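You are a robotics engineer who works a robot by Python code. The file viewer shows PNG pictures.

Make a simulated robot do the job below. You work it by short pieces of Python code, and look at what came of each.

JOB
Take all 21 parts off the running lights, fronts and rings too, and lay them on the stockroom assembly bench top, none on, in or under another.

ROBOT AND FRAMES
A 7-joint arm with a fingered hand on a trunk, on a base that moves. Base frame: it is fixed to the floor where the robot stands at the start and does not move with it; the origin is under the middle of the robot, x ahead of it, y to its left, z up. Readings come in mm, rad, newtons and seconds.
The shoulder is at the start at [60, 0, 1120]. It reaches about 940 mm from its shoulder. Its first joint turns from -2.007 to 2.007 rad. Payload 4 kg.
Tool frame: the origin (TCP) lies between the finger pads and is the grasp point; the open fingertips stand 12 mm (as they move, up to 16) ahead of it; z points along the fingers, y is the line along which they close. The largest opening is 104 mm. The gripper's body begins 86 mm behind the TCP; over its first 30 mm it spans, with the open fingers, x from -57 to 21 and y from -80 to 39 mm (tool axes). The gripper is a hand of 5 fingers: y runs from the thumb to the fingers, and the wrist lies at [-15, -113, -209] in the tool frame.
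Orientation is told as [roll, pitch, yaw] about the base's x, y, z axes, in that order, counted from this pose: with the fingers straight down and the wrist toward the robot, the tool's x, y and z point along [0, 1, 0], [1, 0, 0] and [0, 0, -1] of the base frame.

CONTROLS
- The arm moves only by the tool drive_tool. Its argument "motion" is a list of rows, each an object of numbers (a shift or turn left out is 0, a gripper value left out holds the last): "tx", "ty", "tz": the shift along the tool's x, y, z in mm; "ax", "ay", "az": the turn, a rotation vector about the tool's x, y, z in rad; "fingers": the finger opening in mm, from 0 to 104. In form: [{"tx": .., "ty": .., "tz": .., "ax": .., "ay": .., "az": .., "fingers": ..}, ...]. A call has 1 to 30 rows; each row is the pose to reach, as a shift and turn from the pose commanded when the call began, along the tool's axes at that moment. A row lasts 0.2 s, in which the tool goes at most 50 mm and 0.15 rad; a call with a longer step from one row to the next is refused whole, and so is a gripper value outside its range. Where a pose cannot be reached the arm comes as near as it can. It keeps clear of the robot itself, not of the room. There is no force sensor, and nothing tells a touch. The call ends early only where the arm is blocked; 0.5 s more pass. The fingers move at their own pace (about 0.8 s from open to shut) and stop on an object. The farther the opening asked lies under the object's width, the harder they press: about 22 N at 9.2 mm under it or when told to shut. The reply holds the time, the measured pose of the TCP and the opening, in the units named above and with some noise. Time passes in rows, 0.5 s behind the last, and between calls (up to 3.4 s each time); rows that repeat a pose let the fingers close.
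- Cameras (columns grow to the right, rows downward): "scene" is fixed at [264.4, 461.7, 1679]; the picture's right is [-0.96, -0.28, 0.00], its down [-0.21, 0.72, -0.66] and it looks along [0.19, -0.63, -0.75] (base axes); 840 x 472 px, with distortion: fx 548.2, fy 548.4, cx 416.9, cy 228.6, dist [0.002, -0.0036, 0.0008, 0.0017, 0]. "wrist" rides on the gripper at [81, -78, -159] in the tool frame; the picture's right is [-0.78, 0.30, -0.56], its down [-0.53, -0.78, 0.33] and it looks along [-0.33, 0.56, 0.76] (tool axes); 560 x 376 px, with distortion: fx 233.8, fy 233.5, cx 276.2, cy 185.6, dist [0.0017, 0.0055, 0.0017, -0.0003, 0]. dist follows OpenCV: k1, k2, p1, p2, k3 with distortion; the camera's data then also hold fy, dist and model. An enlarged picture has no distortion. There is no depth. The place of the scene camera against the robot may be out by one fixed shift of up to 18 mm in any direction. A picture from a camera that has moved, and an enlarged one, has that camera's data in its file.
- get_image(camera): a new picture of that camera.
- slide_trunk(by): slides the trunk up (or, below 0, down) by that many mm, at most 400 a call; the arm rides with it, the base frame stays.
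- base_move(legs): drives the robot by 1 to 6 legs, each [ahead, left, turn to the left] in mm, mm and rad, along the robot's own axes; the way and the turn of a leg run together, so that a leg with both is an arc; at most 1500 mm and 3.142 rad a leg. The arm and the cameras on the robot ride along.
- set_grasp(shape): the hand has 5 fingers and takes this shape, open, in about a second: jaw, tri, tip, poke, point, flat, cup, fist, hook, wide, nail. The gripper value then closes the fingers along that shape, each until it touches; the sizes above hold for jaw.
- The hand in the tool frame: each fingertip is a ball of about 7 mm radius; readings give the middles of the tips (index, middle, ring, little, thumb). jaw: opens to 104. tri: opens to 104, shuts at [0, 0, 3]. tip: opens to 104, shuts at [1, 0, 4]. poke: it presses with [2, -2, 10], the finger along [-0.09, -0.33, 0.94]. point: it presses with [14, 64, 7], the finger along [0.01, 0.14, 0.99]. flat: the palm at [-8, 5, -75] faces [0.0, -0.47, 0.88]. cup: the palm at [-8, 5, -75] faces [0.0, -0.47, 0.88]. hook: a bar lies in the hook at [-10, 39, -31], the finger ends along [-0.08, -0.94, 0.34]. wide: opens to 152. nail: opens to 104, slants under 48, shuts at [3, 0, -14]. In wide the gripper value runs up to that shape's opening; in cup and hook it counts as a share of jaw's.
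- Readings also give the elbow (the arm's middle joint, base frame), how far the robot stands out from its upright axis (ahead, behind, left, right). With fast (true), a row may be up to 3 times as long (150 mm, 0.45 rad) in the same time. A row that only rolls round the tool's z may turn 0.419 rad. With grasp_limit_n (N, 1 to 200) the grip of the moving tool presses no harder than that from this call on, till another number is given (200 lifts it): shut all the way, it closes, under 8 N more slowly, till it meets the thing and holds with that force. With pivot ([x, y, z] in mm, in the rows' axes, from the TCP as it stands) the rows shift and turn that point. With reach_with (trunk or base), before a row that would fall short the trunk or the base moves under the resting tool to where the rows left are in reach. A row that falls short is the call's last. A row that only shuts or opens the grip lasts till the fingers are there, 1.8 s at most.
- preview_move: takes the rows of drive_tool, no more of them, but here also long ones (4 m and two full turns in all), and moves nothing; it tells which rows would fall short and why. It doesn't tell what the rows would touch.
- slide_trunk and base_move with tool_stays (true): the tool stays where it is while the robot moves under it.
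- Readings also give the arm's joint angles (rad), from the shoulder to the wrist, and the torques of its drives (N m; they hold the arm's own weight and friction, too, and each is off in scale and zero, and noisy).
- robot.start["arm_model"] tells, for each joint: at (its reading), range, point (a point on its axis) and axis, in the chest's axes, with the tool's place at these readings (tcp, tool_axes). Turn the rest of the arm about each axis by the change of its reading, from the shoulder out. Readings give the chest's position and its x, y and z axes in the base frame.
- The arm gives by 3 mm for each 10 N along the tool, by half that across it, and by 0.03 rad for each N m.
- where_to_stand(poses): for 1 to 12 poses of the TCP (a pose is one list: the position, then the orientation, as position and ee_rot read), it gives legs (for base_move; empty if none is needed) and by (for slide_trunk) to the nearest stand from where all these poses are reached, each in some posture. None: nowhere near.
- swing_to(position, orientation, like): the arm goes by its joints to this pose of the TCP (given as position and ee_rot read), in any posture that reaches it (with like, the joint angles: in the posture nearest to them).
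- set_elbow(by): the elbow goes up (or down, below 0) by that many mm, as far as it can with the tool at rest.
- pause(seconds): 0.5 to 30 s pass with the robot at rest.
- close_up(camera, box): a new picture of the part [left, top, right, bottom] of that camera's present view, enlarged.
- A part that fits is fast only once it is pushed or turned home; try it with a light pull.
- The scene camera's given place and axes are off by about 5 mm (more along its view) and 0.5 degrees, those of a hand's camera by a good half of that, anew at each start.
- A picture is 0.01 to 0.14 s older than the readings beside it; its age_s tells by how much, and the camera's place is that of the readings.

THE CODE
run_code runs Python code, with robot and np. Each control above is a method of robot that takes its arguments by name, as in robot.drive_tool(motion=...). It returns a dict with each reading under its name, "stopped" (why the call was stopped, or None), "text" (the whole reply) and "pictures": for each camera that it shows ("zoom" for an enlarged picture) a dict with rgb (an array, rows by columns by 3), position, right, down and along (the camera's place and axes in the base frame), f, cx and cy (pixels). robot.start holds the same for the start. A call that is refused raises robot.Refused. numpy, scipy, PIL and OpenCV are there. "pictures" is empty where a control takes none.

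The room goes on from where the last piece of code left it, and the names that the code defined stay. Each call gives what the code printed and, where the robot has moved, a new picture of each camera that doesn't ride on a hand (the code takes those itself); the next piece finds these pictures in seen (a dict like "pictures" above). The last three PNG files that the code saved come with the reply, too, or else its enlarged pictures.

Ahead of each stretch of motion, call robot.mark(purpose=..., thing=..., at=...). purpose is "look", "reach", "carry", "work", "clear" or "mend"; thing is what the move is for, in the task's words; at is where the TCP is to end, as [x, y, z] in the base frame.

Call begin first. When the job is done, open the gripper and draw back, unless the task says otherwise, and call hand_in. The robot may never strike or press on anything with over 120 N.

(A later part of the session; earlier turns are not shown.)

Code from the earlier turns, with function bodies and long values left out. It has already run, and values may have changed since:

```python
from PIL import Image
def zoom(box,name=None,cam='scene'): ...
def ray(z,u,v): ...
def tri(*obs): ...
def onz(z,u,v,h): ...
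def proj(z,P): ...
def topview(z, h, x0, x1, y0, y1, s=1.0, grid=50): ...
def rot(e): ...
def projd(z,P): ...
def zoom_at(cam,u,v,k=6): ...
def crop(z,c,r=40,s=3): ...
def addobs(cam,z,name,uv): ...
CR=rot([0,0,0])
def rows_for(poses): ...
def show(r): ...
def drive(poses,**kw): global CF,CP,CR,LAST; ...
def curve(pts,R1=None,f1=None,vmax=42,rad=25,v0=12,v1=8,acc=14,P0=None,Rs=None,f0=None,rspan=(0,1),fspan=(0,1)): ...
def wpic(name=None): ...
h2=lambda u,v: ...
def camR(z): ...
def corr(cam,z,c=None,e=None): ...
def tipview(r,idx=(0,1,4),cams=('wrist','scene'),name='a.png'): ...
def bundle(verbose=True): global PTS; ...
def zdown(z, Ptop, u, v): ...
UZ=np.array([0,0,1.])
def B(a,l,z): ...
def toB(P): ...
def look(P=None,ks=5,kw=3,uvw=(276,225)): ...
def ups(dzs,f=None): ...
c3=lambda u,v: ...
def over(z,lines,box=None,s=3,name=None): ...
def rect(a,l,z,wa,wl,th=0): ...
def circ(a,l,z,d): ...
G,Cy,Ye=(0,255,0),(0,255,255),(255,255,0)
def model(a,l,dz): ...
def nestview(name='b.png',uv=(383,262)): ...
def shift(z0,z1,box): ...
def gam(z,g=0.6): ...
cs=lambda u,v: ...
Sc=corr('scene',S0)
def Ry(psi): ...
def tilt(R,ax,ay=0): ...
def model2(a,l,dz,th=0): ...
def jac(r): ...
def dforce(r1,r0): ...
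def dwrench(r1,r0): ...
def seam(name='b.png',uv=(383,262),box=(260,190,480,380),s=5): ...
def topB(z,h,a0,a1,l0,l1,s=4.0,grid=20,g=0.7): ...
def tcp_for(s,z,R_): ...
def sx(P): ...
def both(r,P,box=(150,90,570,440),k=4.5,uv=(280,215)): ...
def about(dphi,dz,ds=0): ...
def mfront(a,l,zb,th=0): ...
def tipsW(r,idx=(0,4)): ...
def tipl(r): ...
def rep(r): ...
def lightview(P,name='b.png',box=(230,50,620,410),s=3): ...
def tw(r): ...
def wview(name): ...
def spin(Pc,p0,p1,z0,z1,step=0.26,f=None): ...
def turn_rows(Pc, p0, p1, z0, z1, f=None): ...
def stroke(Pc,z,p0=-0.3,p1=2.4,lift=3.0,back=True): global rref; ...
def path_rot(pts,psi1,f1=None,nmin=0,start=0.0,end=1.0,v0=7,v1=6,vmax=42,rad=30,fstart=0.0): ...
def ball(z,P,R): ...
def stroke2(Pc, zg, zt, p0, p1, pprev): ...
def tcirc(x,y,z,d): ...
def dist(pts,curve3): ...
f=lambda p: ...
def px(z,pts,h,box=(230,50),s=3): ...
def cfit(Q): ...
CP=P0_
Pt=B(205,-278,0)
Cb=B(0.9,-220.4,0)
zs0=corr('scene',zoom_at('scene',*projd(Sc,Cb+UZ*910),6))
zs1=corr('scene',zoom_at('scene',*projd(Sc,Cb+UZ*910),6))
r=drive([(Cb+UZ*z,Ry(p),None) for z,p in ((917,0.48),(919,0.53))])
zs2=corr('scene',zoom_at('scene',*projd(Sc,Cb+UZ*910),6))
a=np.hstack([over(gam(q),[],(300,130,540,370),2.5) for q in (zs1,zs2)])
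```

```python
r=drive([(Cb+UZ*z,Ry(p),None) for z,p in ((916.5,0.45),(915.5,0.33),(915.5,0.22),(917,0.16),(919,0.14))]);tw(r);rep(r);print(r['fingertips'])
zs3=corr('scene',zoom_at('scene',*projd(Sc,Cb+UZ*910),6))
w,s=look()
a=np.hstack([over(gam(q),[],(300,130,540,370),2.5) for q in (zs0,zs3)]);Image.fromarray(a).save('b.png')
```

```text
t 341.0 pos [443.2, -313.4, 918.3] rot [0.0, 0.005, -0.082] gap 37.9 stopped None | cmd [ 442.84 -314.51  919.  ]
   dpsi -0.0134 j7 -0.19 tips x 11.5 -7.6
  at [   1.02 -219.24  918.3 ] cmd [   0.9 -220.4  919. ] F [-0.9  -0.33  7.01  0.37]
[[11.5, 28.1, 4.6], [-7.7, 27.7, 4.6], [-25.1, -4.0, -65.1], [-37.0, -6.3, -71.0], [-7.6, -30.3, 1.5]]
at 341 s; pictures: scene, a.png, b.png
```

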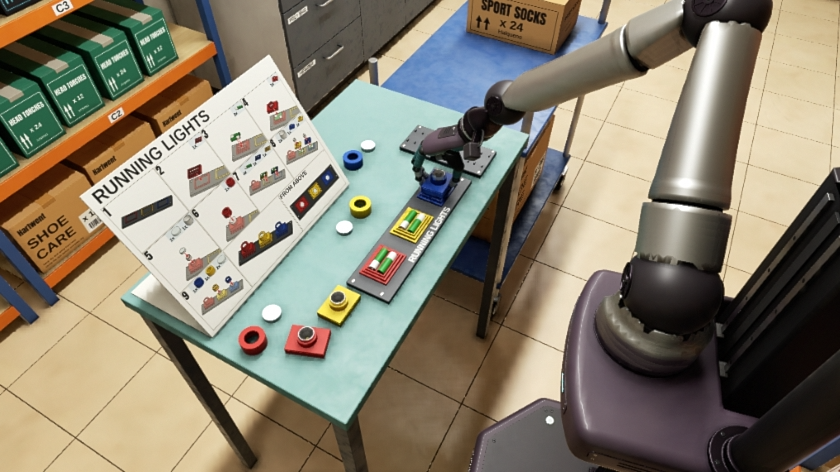

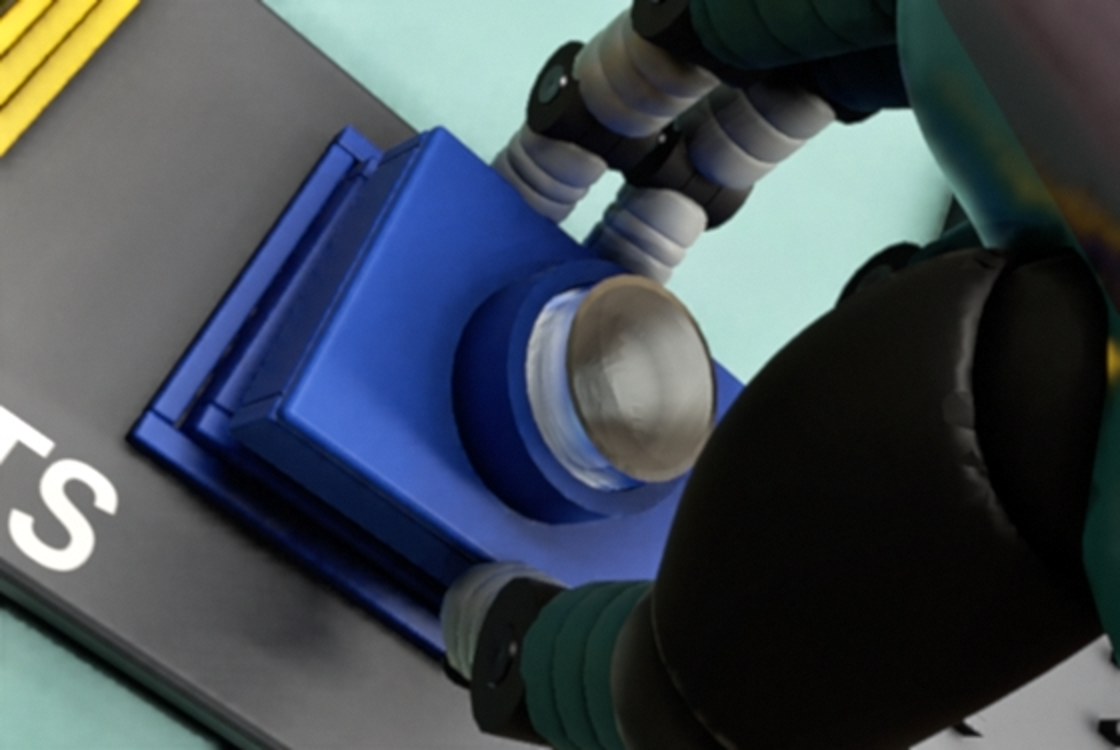

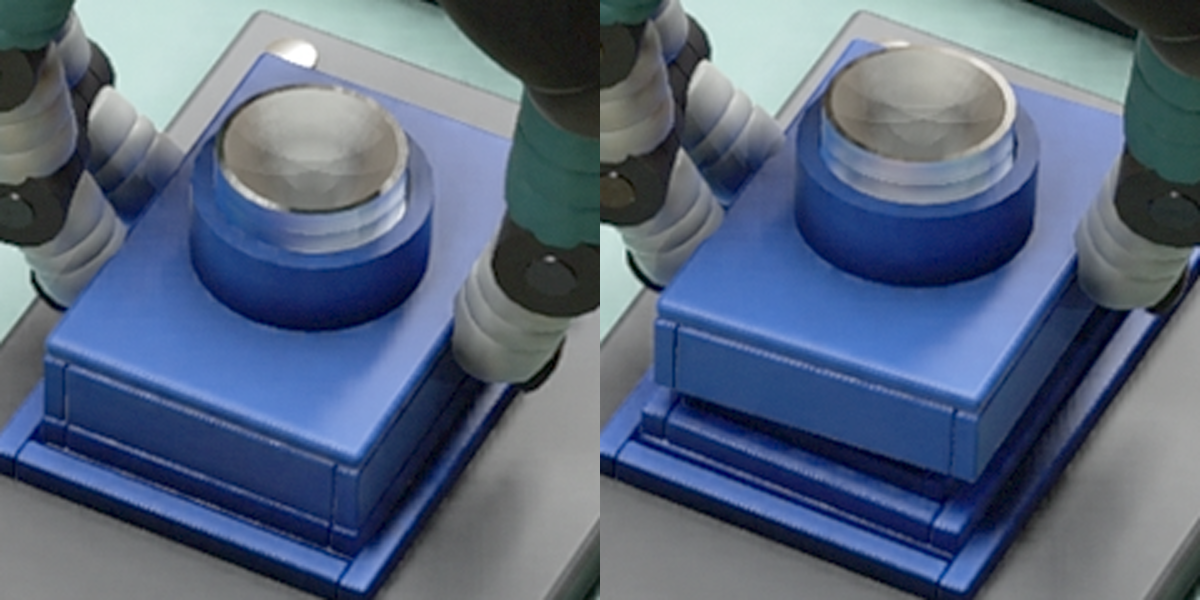

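```python
Pt=B(135,-228,0)
robot.mark(purpose='carry',thing='blue front',at=list(Pt+UZ*894))
r=drive([(Cb+UZ*z,Ry(p),None) for z,p in ((920.5,0.1),(923,0.08),(927,0.08),(933,0.08),(940,0.08))]);tw(r);rep(r);print(r['fingertips'])
zs3=corr('scene',zoom_at('scene',*projd(Sc,Cb+UZ*920),6))
w,s=look()
over(gam(zs3),[],(270,90,570,380),4,'b.png')
```

```text
t 343.0 pos [443.8, -314.9, 941.2] rot [0.002, 0.002, -0.132] gap 37.9 stopped None | cmd [ 442.84 -314.51  940.  ]
   dpsi -0.0034 j7 0.07 tips x 9.2 0.1
  at [   1.92 -220.58  941.2 ] cmd [   0.9 -220.4  940. ] F [0.95 0.58 0.98 0.03]
[[9.2, 27.7, 4.8], [-7.0, 25.0, 4.2], [-25.1, -4.0, -65.1], [-37.0, -6.3, -71.0], [0.1, -31.2, 3.0]]
at 343 s; pictures: scene, a.png, b.png
```

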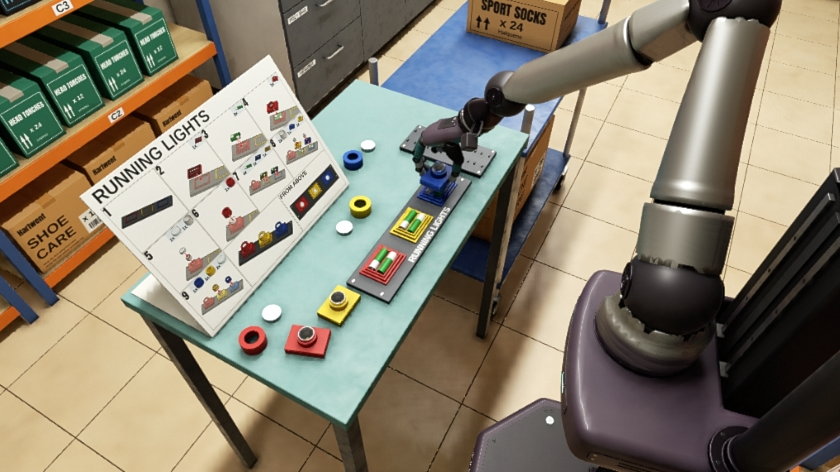

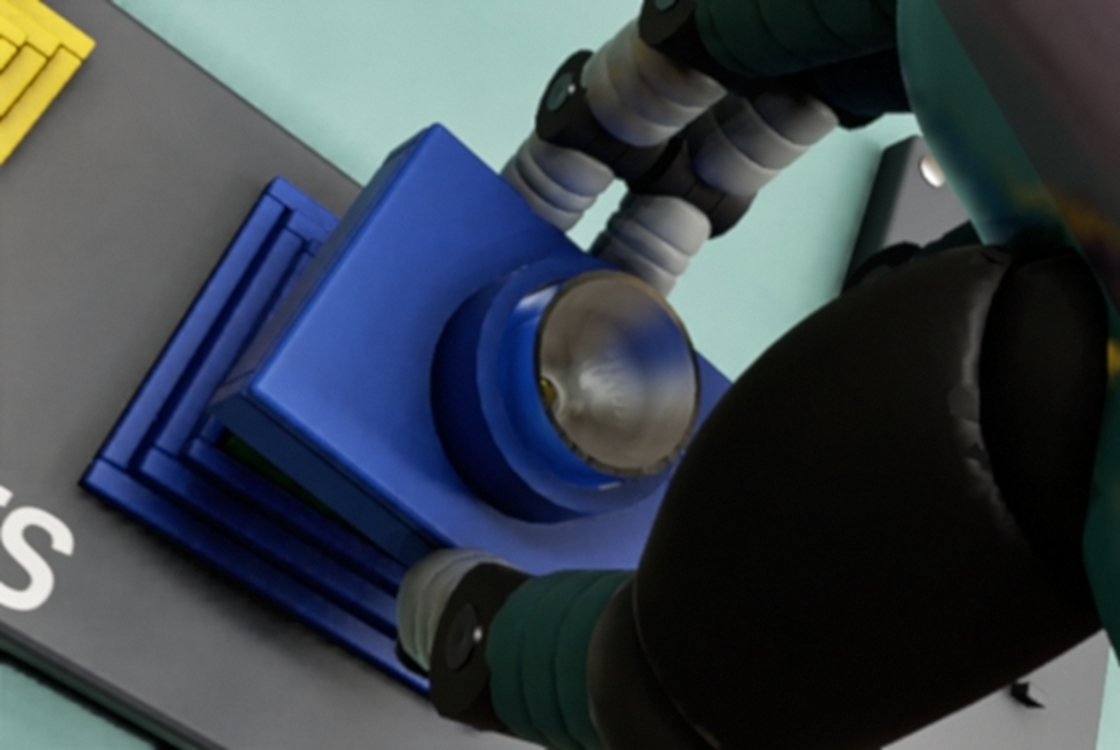

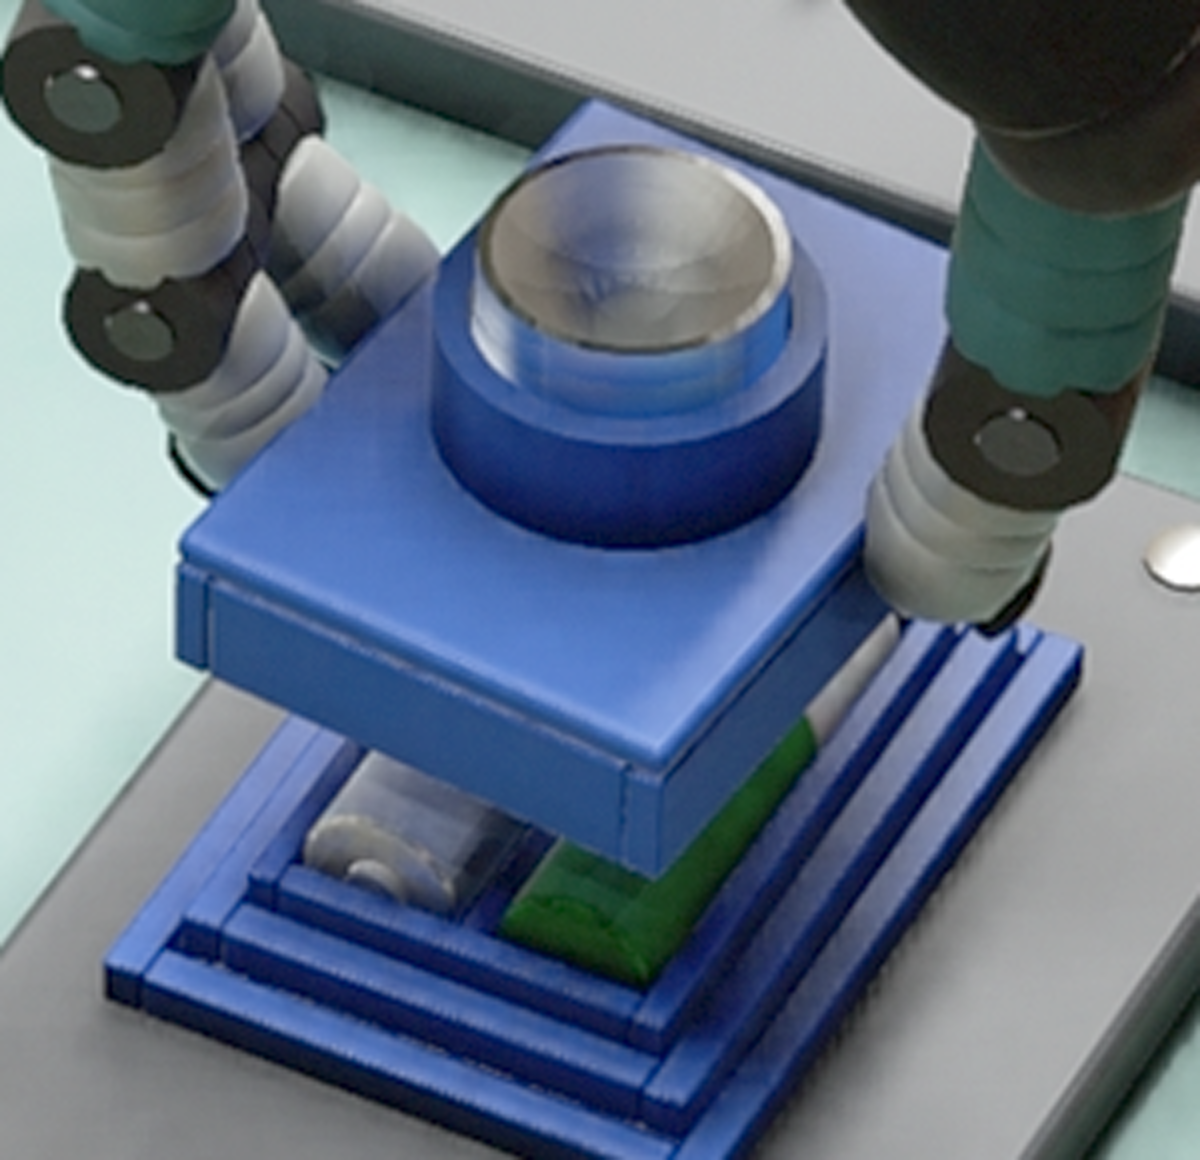

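```python
Pt=B(125,-230,0)
r=drive(path_rot([B(40,-223,942),Pt+UZ*935,Pt+UZ*894],0.1,None,v0=10,v1=3,rad=30));print(r['fingertips'])
w,s=look()
```

```text
t 344.8 pos [560.4, -348.5, 895.8] rot [-0.001, 0.006, -0.113] gap 37.9 stopped None | cmd [ 562.26 -349.6   894.  ]
[[9.2, 27.7, 4.8], [-7.0, 25.0, 4.2], [-25.1, -4.0, -65.1], [-37.0, -6.3, -71.0], [0.1, -31.2, 3.0]]
at 345 s; pictures: scene, a.png, b.png
```

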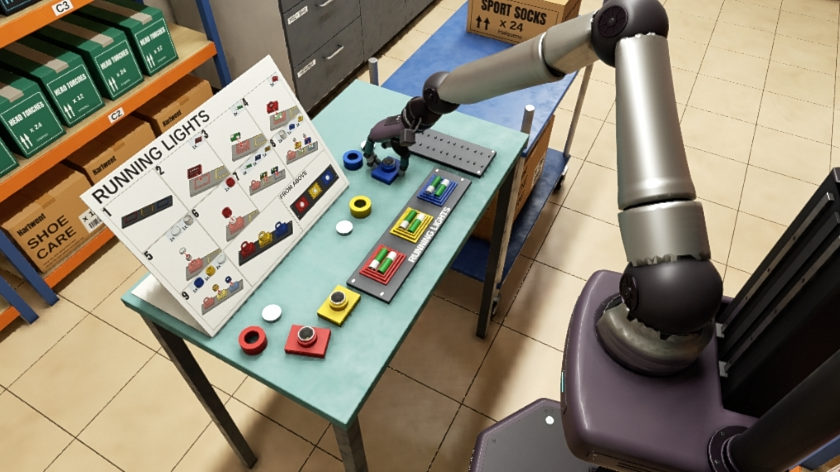

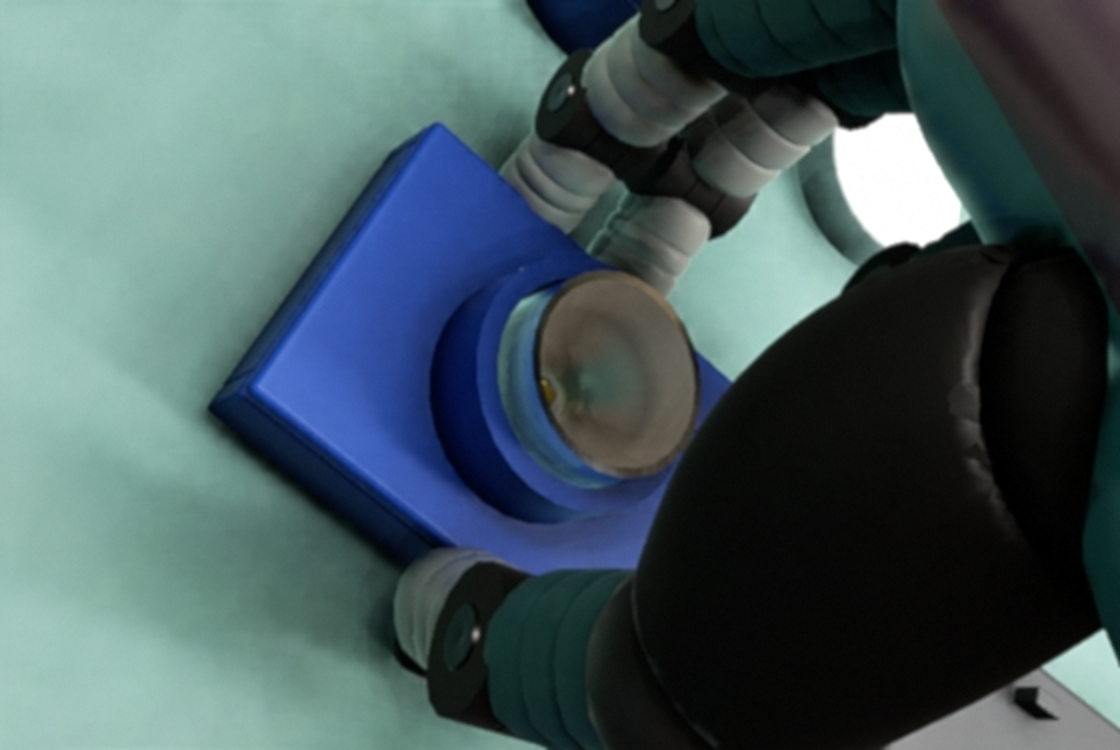

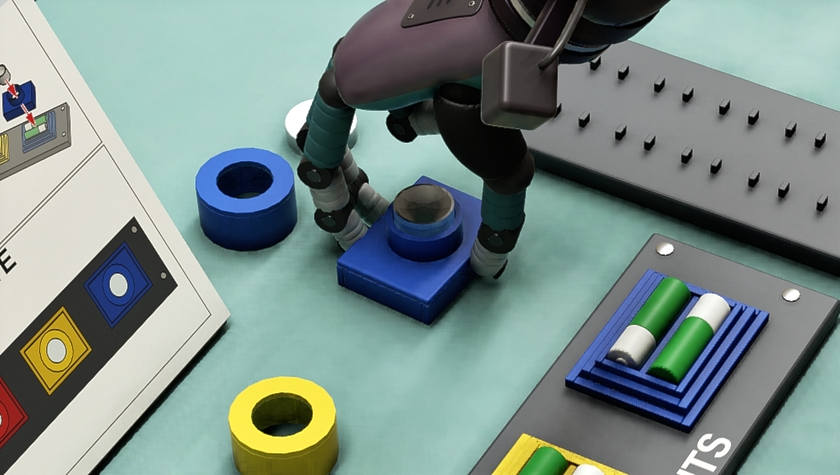

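```python
robot.mark(purpose='clear',thing='blue front',at=list(Pt+UZ*935))
r=drive([(CP-UZ*1.5,CR,None),(CP-UZ*1.5,CR,60)])
r=drive(curve([Pt+UZ*935],v0=10,v1=8))
zf=corr('scene',zoom_at('scene',*projd(Sc,Pt+UZ*905),6))
robot.mark(purpose='reach',thing='blue reflector',at=list(Pt+UZ*912))
r=robot.set_grasp(shape='nail');CF=104;show(r);print(r['fingertips'])
r=drive([(CP,CR,37)],grasp_limit_n=5);print(r['fingertips'],r['text'])
w,s=look(kw=4,ks=6)
over(gam(zf),[],(270,90,570,380),4,'c.png')
```

```text
t 346.4 pos [562.0, -347.9, 893.4] rot [-0.001, 0.006, -0.113] gap 61.4 stopped None | cmd [ 562.26 -349.6   892.5 ]
t 347.8 pos [562.5, -348.4, 935.4] rot [-0.003, 0.006, -0.113] gap 61.4 stopped None | cmd [ 562.26 -349.6   935.  ]
t 348.7 pos [562.4, -348.4, 935.5] rot [-0.001, 0.006, -0.113] gap 102.5 stopped None | cmd [ 562.26 -349.6   935.  ]
[[0.7, 56.7, 3.5], [-9.0, -2.5, -45.1], [-25.5, -6.8, -56.1], [-36.2, -9.2, -60.9], [0.5, -59.2, 2.1]]
t 350.6 pos [562.4, -348.4, 935.4] rot [-0.001, 0.006, -0.113] gap 36.8 stopped None | cmd [ 562.26 -349.6   935.  ]
[[1.7, 25.3, -13.9], [-9.3, -2.8, -47.1], [-25.5, -6.8, -56.1], [-36.4, -8.2, -61.9], [2.1, -26.1, -14.6]] t: 350.6
position: [562.4, -348.4, 935.4]
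ee_rot: [-0.001, 0.006, -0.113]
finger_gap: 36.8
shape: nail
fingertips: [[1.7, 25.3, -13.9], [-9.3, -2.8, -47.1], [-25.5, -6.8, -56.1], [-36.4, -8.2, -61.9], [2.1, -26.1, -14.6]]
joint angles: [1.21, 0.939, 0.756, 1.456, -0.44, 0.407, -0.386]
joint torques: [1.02, -18.91, 4.85, -4.29, 0.33, -0.64, 0.1]
elbow: [158.8, -264.9, 1325.7]
joints allow a turn about the tool's z of: [2.967, -1.745]
trunk travel left (down, up): [-700.0, 290.0]
robot x, y, heading: [-0.6, -0.2, 0.005]
stands out: [629.0, 276.0, 276.0, 414.0]
chest position: [0.9, -0.3, 1119.6]
chest axes: [[1.0, 0.0, -0.0012], [0.0, 1.0, 0.0009], [0.0012, -0.0009, 1.0]]
at 351 s; pictures: scene, a.png, b.png, c.png
```

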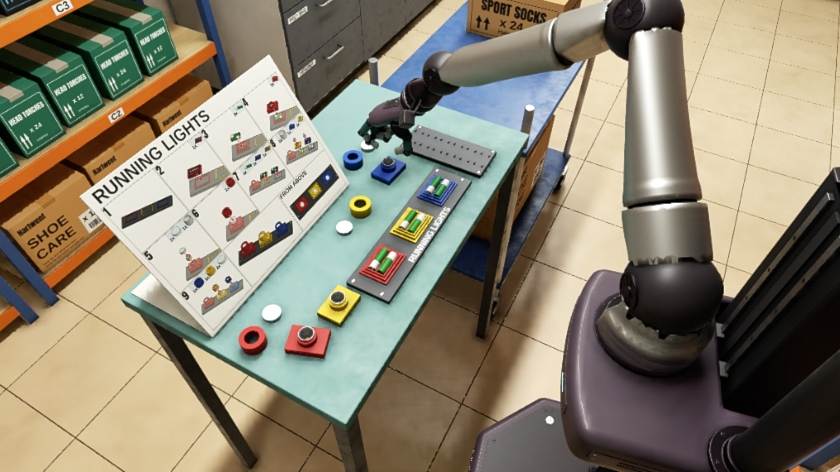

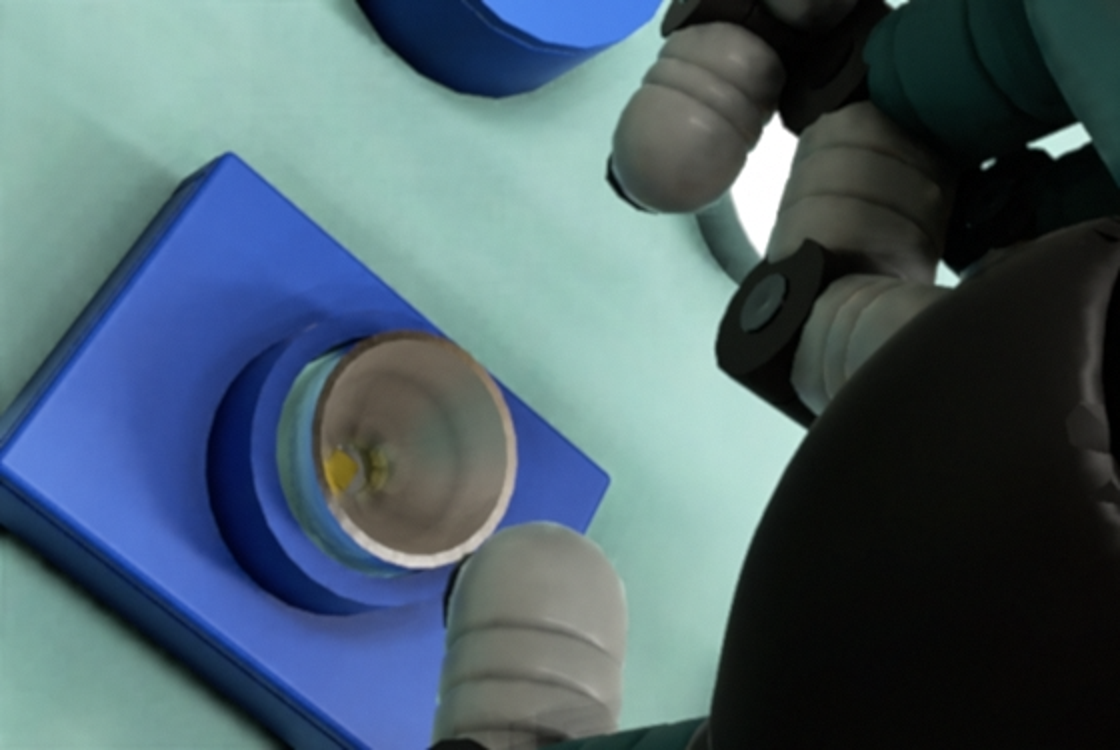

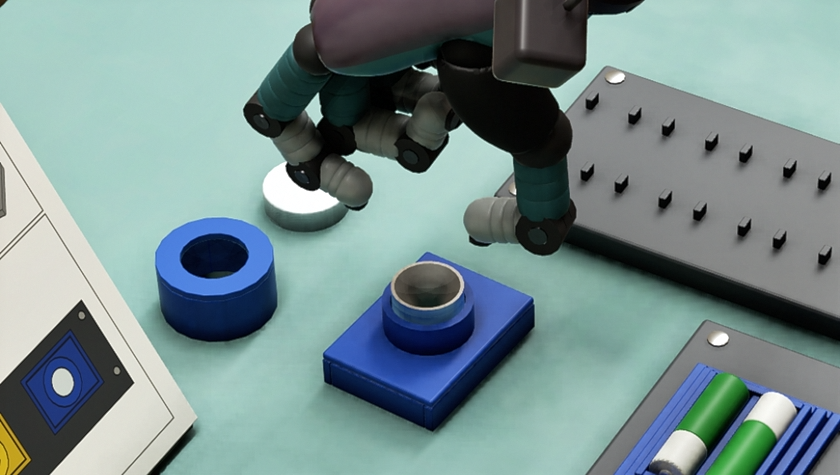

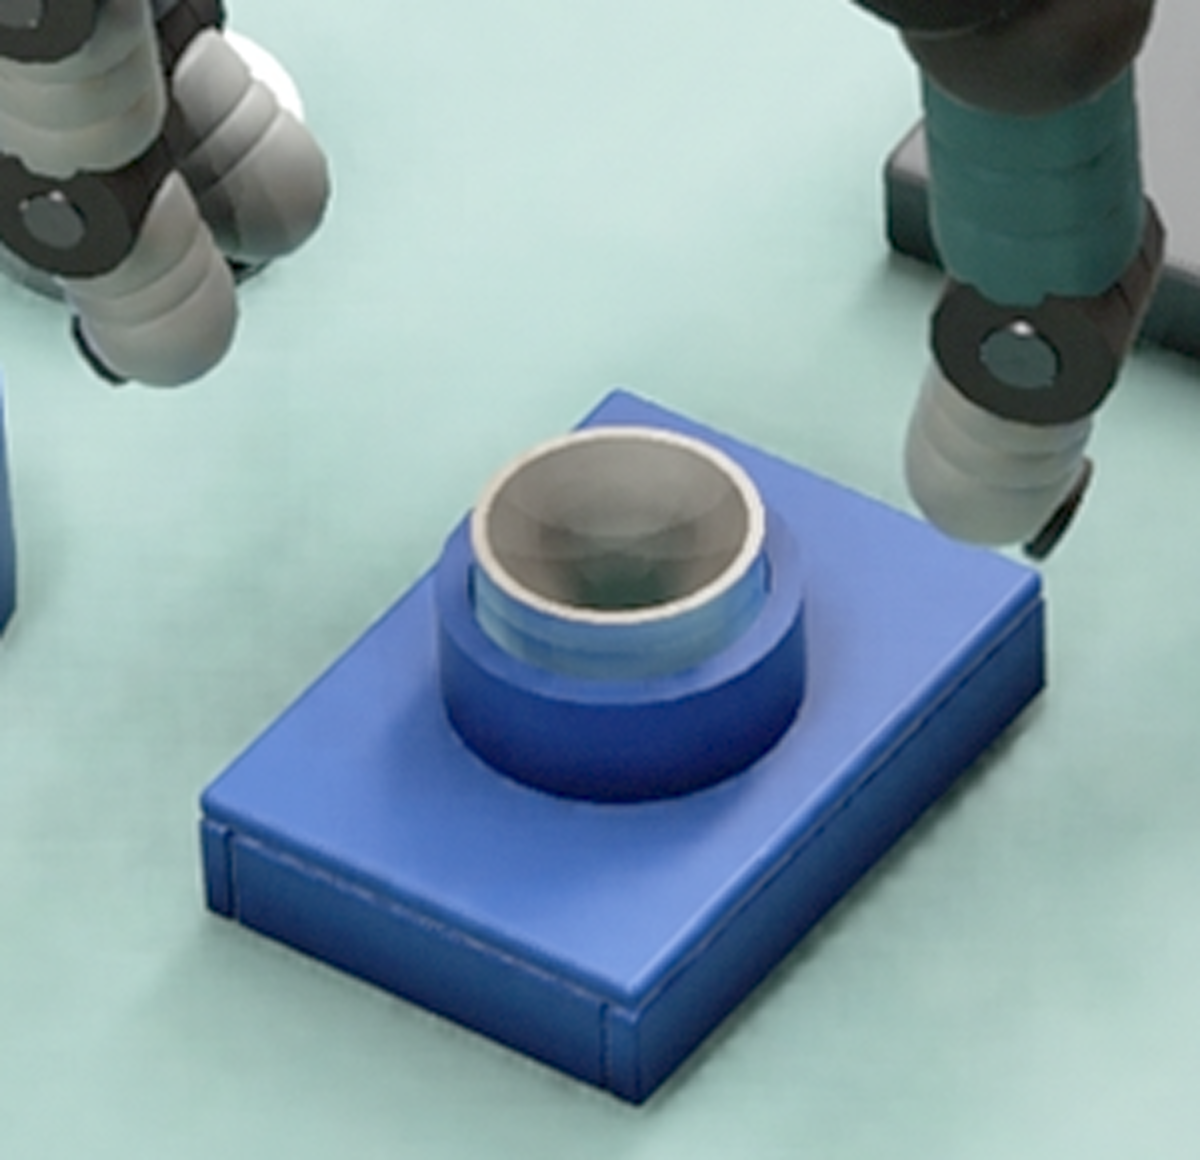

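```python
T=tipsW(LAST,(0,4));print([toB(t) for t in T])
zs=corr('scene',zoom_at('scene',*projd(Sc,(T[0]+T[1])/2),6))
zw=corr('wrist',zoom_at('wrist',290,225,5))
over(gam(zs),[(ball(zs,t,7),G) for t in T],(280,160,600,320),4,'a.png')
over(gam(zw,0.5),[(ball(zw,t,7),G) for t in T],None,2.5,'b.png')
print(cfit(px(zf,[(472,522),(500,462),(617,427),(730,457),(765,520),(725,594),(620,626),(510,597)],912.4,(270,90),4)))
Q=px(zf,[(618,388),(1043,573),(634,1003),(199,802)],893.8,(270,90),4);print(Q,Q.mean(0))
```

```text
[array([ 149.99, -224.67,  949.15]), array([  98.79, -229.17,  950.15])]
(array([ 123.84, -231.05]), np.float64(26.5141817514647))
[[ 144.56 -265.12  893.8 ]
 [  97.87 -261.44  893.8 ]
 [ 102.15 -195.31  893.8 ]
 [ 149.29 -199.32  893.8 ]] [ 123.47 -230.3   893.8 ]
at 351 s; pictures: a.png, b.png
```

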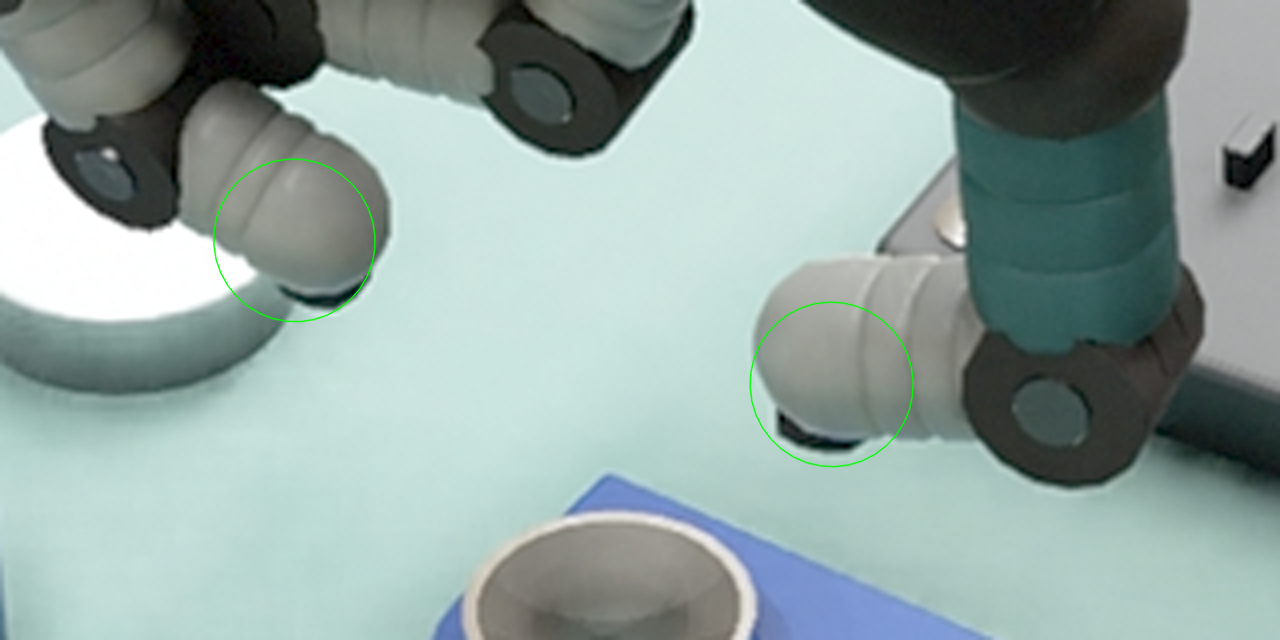

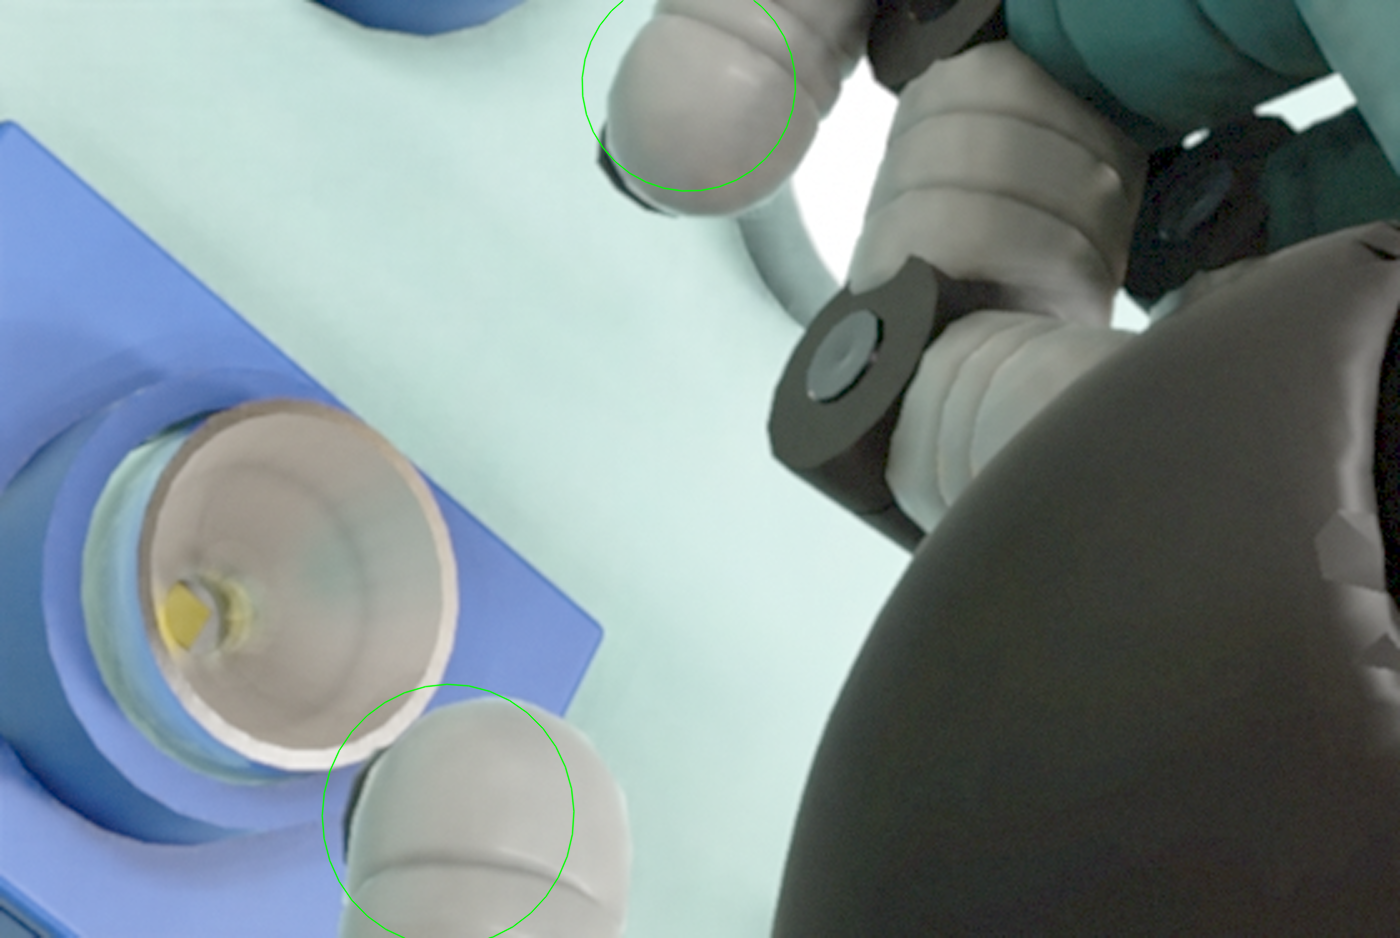

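```python
Rm=rot(LAST['ee_rot']);Pm=np.array(LAST['position'])
def S_(u,v): return (zs,280+(u+.5)/4-.5,160+(v+.5)/4-.5)
def W_(u,v): return (zw,(u+.5)/2.5-.5,(v+.5)/2.5-.5)
for n,a,b in [('idx ball',(308,210),(713,112)),('th ball',(840,345),(497,825)),('idx nail near corner',(345,305),(600,158)),('idx nail far',(372,275),(672,213)),('th nail corner',(782,432),(368,765))]:
    q=tri(S_(*a),W_(*b));P=q[0] if isinstance(q,tuple) else q
    print(n,toB(P),Rm.T@(P-Pm),q[1] if isinstance(q,tuple) else '')
```

```text
idx ball [ 149.31 -226.82  950.45] [ -0.38  24.41 -15.2 ] [0.7, 0.7]
th ball [  98.48 -230.48  953.59] [  0.82 -26.56 -18.03] [0.1, 0.1]
idx nail near corner [ 143.87 -222.96  945.3 ] [  3.99  19.4  -10.02] [0.2, 0.2]
idx nail far [ 146.23 -230.9   941.98] [-4.14 21.   -6.7 ] [0.1, 0.1]
th nail corner [ 100.4  -224.73  947.18] [  6.37 -24.06 -11.64] [0.7, 0.7]
at 351 s; pictures: none, as the robot has not moved
```

```python
Pr=B(124.4,-231.9,0)
r=drive(curve([Pr+UZ*922,Pr+UZ*900],None,None,v0=8,v1=4,rad=8));print(r['fingertips'])
def refl_view(cen,top,name1='a.png',name2='b.png'):
    T=tipsW(LAST,(0,4));print('tips',[toB(t).round(1) for t in T])
    zs=corr('scene',zoom_at('scene',*projd(Sc,B(cen[0],cen[1],top)),6))
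    zw=corr('wrist',zoom_at('wrist',290,222,5))
    L=[(circ(cen[0],cen[1],top,26),(255,0,0)),(circ(cen[0],cen[1],top-6.5,32.5),(255,0,0))]
    over(gam(zs),[(ball(zs,t,7),G) for t in T]+L,(280,150,560,330),4.5,name1)
    over(gam(zw,0.5),[(ball(zw,t,7),G) for t in T]+L,None,2.2,name2)
    return zs,zw
zs,zw=refl_view((123.7,-230.7),912.4)
```

```text
t 351.7 pos [560.3, -353.2, 901.8] rot [0.005, -0.003, -0.106] gap 37.7 stopped None | cmd [ 561.28 -351.33  900.  ]
[[1.6, 26.2, -13.9], [-9.4, -3.5, -46.8], [-25.5, -6.7, -54.5], [-36.4, -8.5, -61.1], [2.1, -26.1, -14.6]]
tips [array([ 149.7, -229.7,  915.8]), array([  97.6, -234.6,  916.3])]
at 352 s; pictures: scene, a.png, b.png
```

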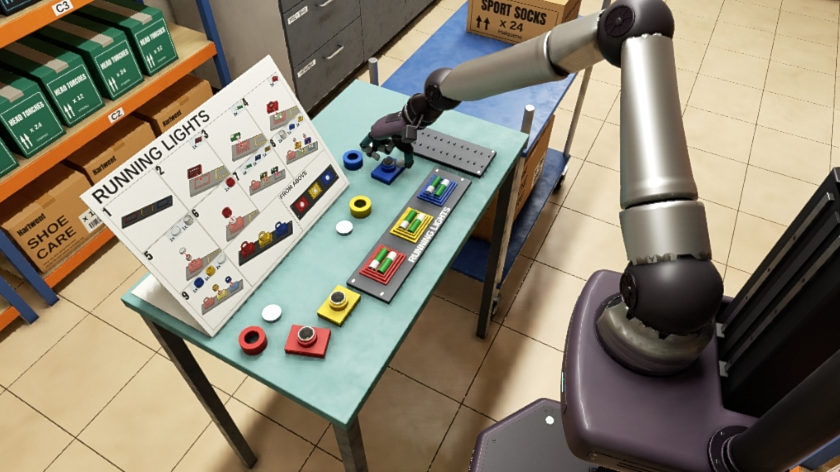

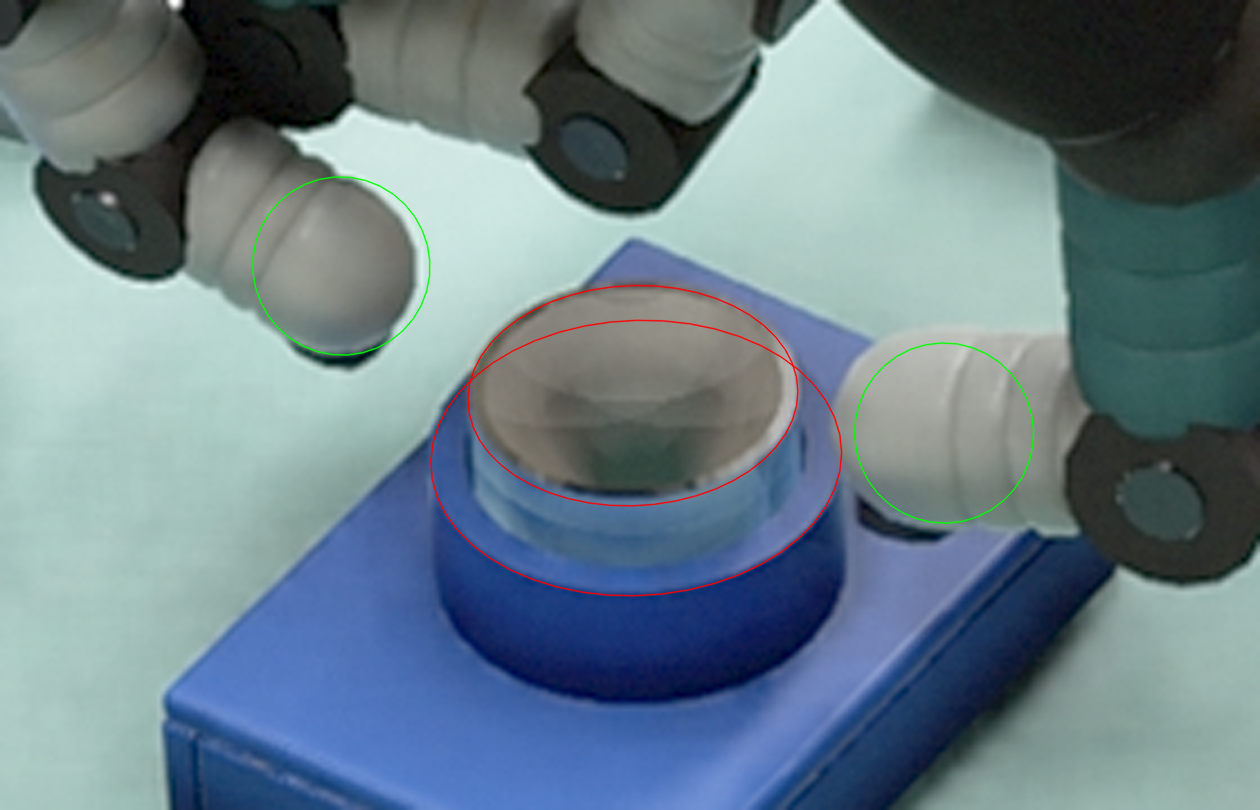

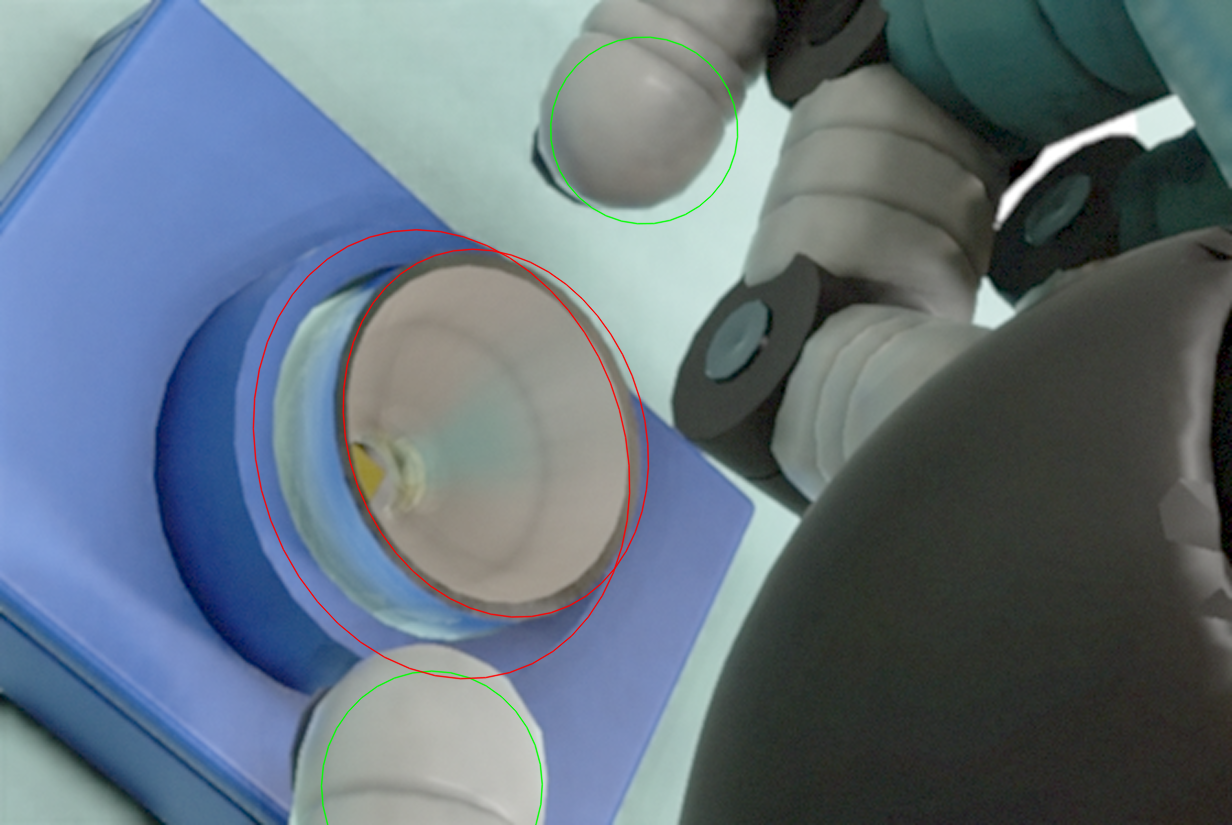

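```python
Pr=B(124.4,-230.9,0)
r=drive([(Pr+UZ*898.5,CR,None),(Pr+UZ*898.5,CR,0)],grasp_limit_n=5);print(r['fingertips'])
zs,zw=refl_view((123.7,-230.7),912.4)
```

```text
t 353.4 pos [561.4, -350.8, 900.4] rot [0.003, -0.003, -0.107] gap 22.0 stopped None | cmd [ 561.49 -350.36  898.5 ]
[[3.5, 17.4, -13.1], [-9.0, -4.2, -54.0], [-25.1, -6.6, -60.9], [-36.2, -7.7, -66.6], [2.3, -20.3, -15.0]]
tips [array([ 141.3, -226.1,  913.6]), array([ 103.9, -231.2,  915.3])]
at 353 s; pictures: scene, a.png, b.png
```

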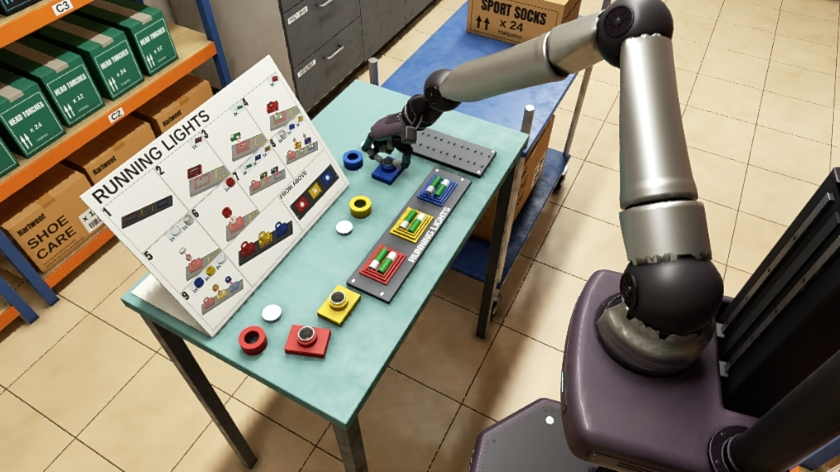

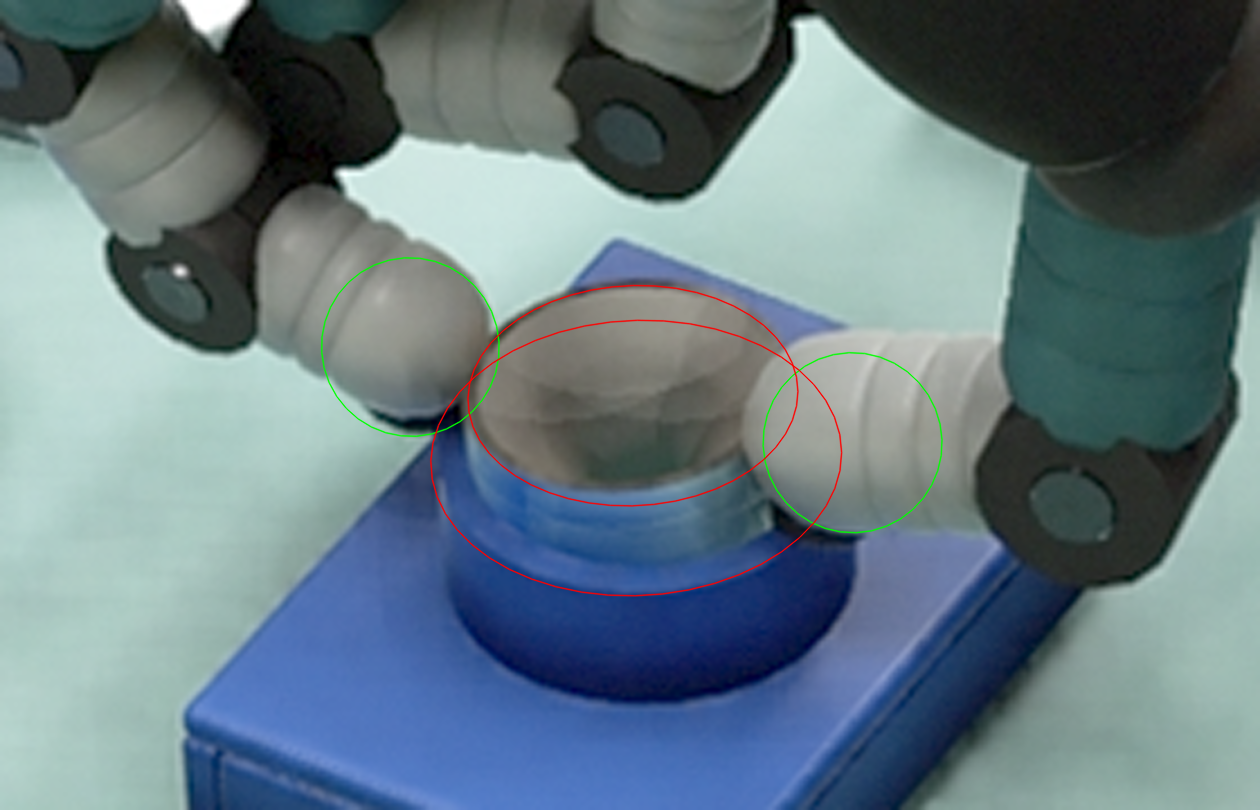

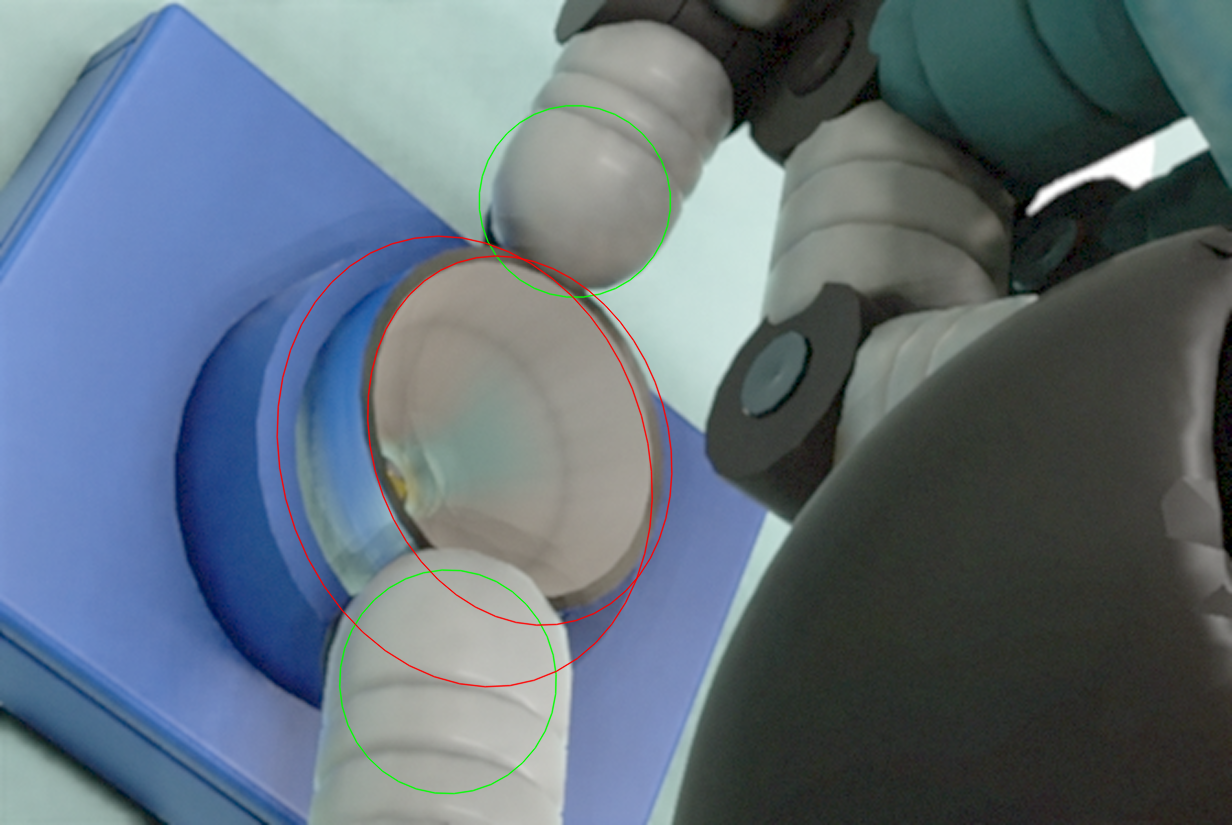

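```python
robot.mark(purpose='carry',thing='blue reflector',at=list(B(120,-160,888)))
r=drive(ups([3,8,15,22]));print(r['fingertips'])
zs,zw=refl_view((123.7,-230.7),932)
```

```text
t 354.7 pos [562.2, -349.6, 920.8] rot [0.003, -0.001, -0.106] gap 21.7 stopped None | cmd [ 561.49 -350.36  920.5 ]
[[3.5, 17.4, -13.1], [-9.1, -2.7, -57.5], [-24.7, -6.1, -64.0], [-36.0, -7.0, -69.1], [2.1, -19.6, -14.6]]
tips [array([ 141.9, -224.8,  933.9]), array([ 105.2, -230. ,  935.4])]
at 355 s; pictures: scene, a.png, b.png
```

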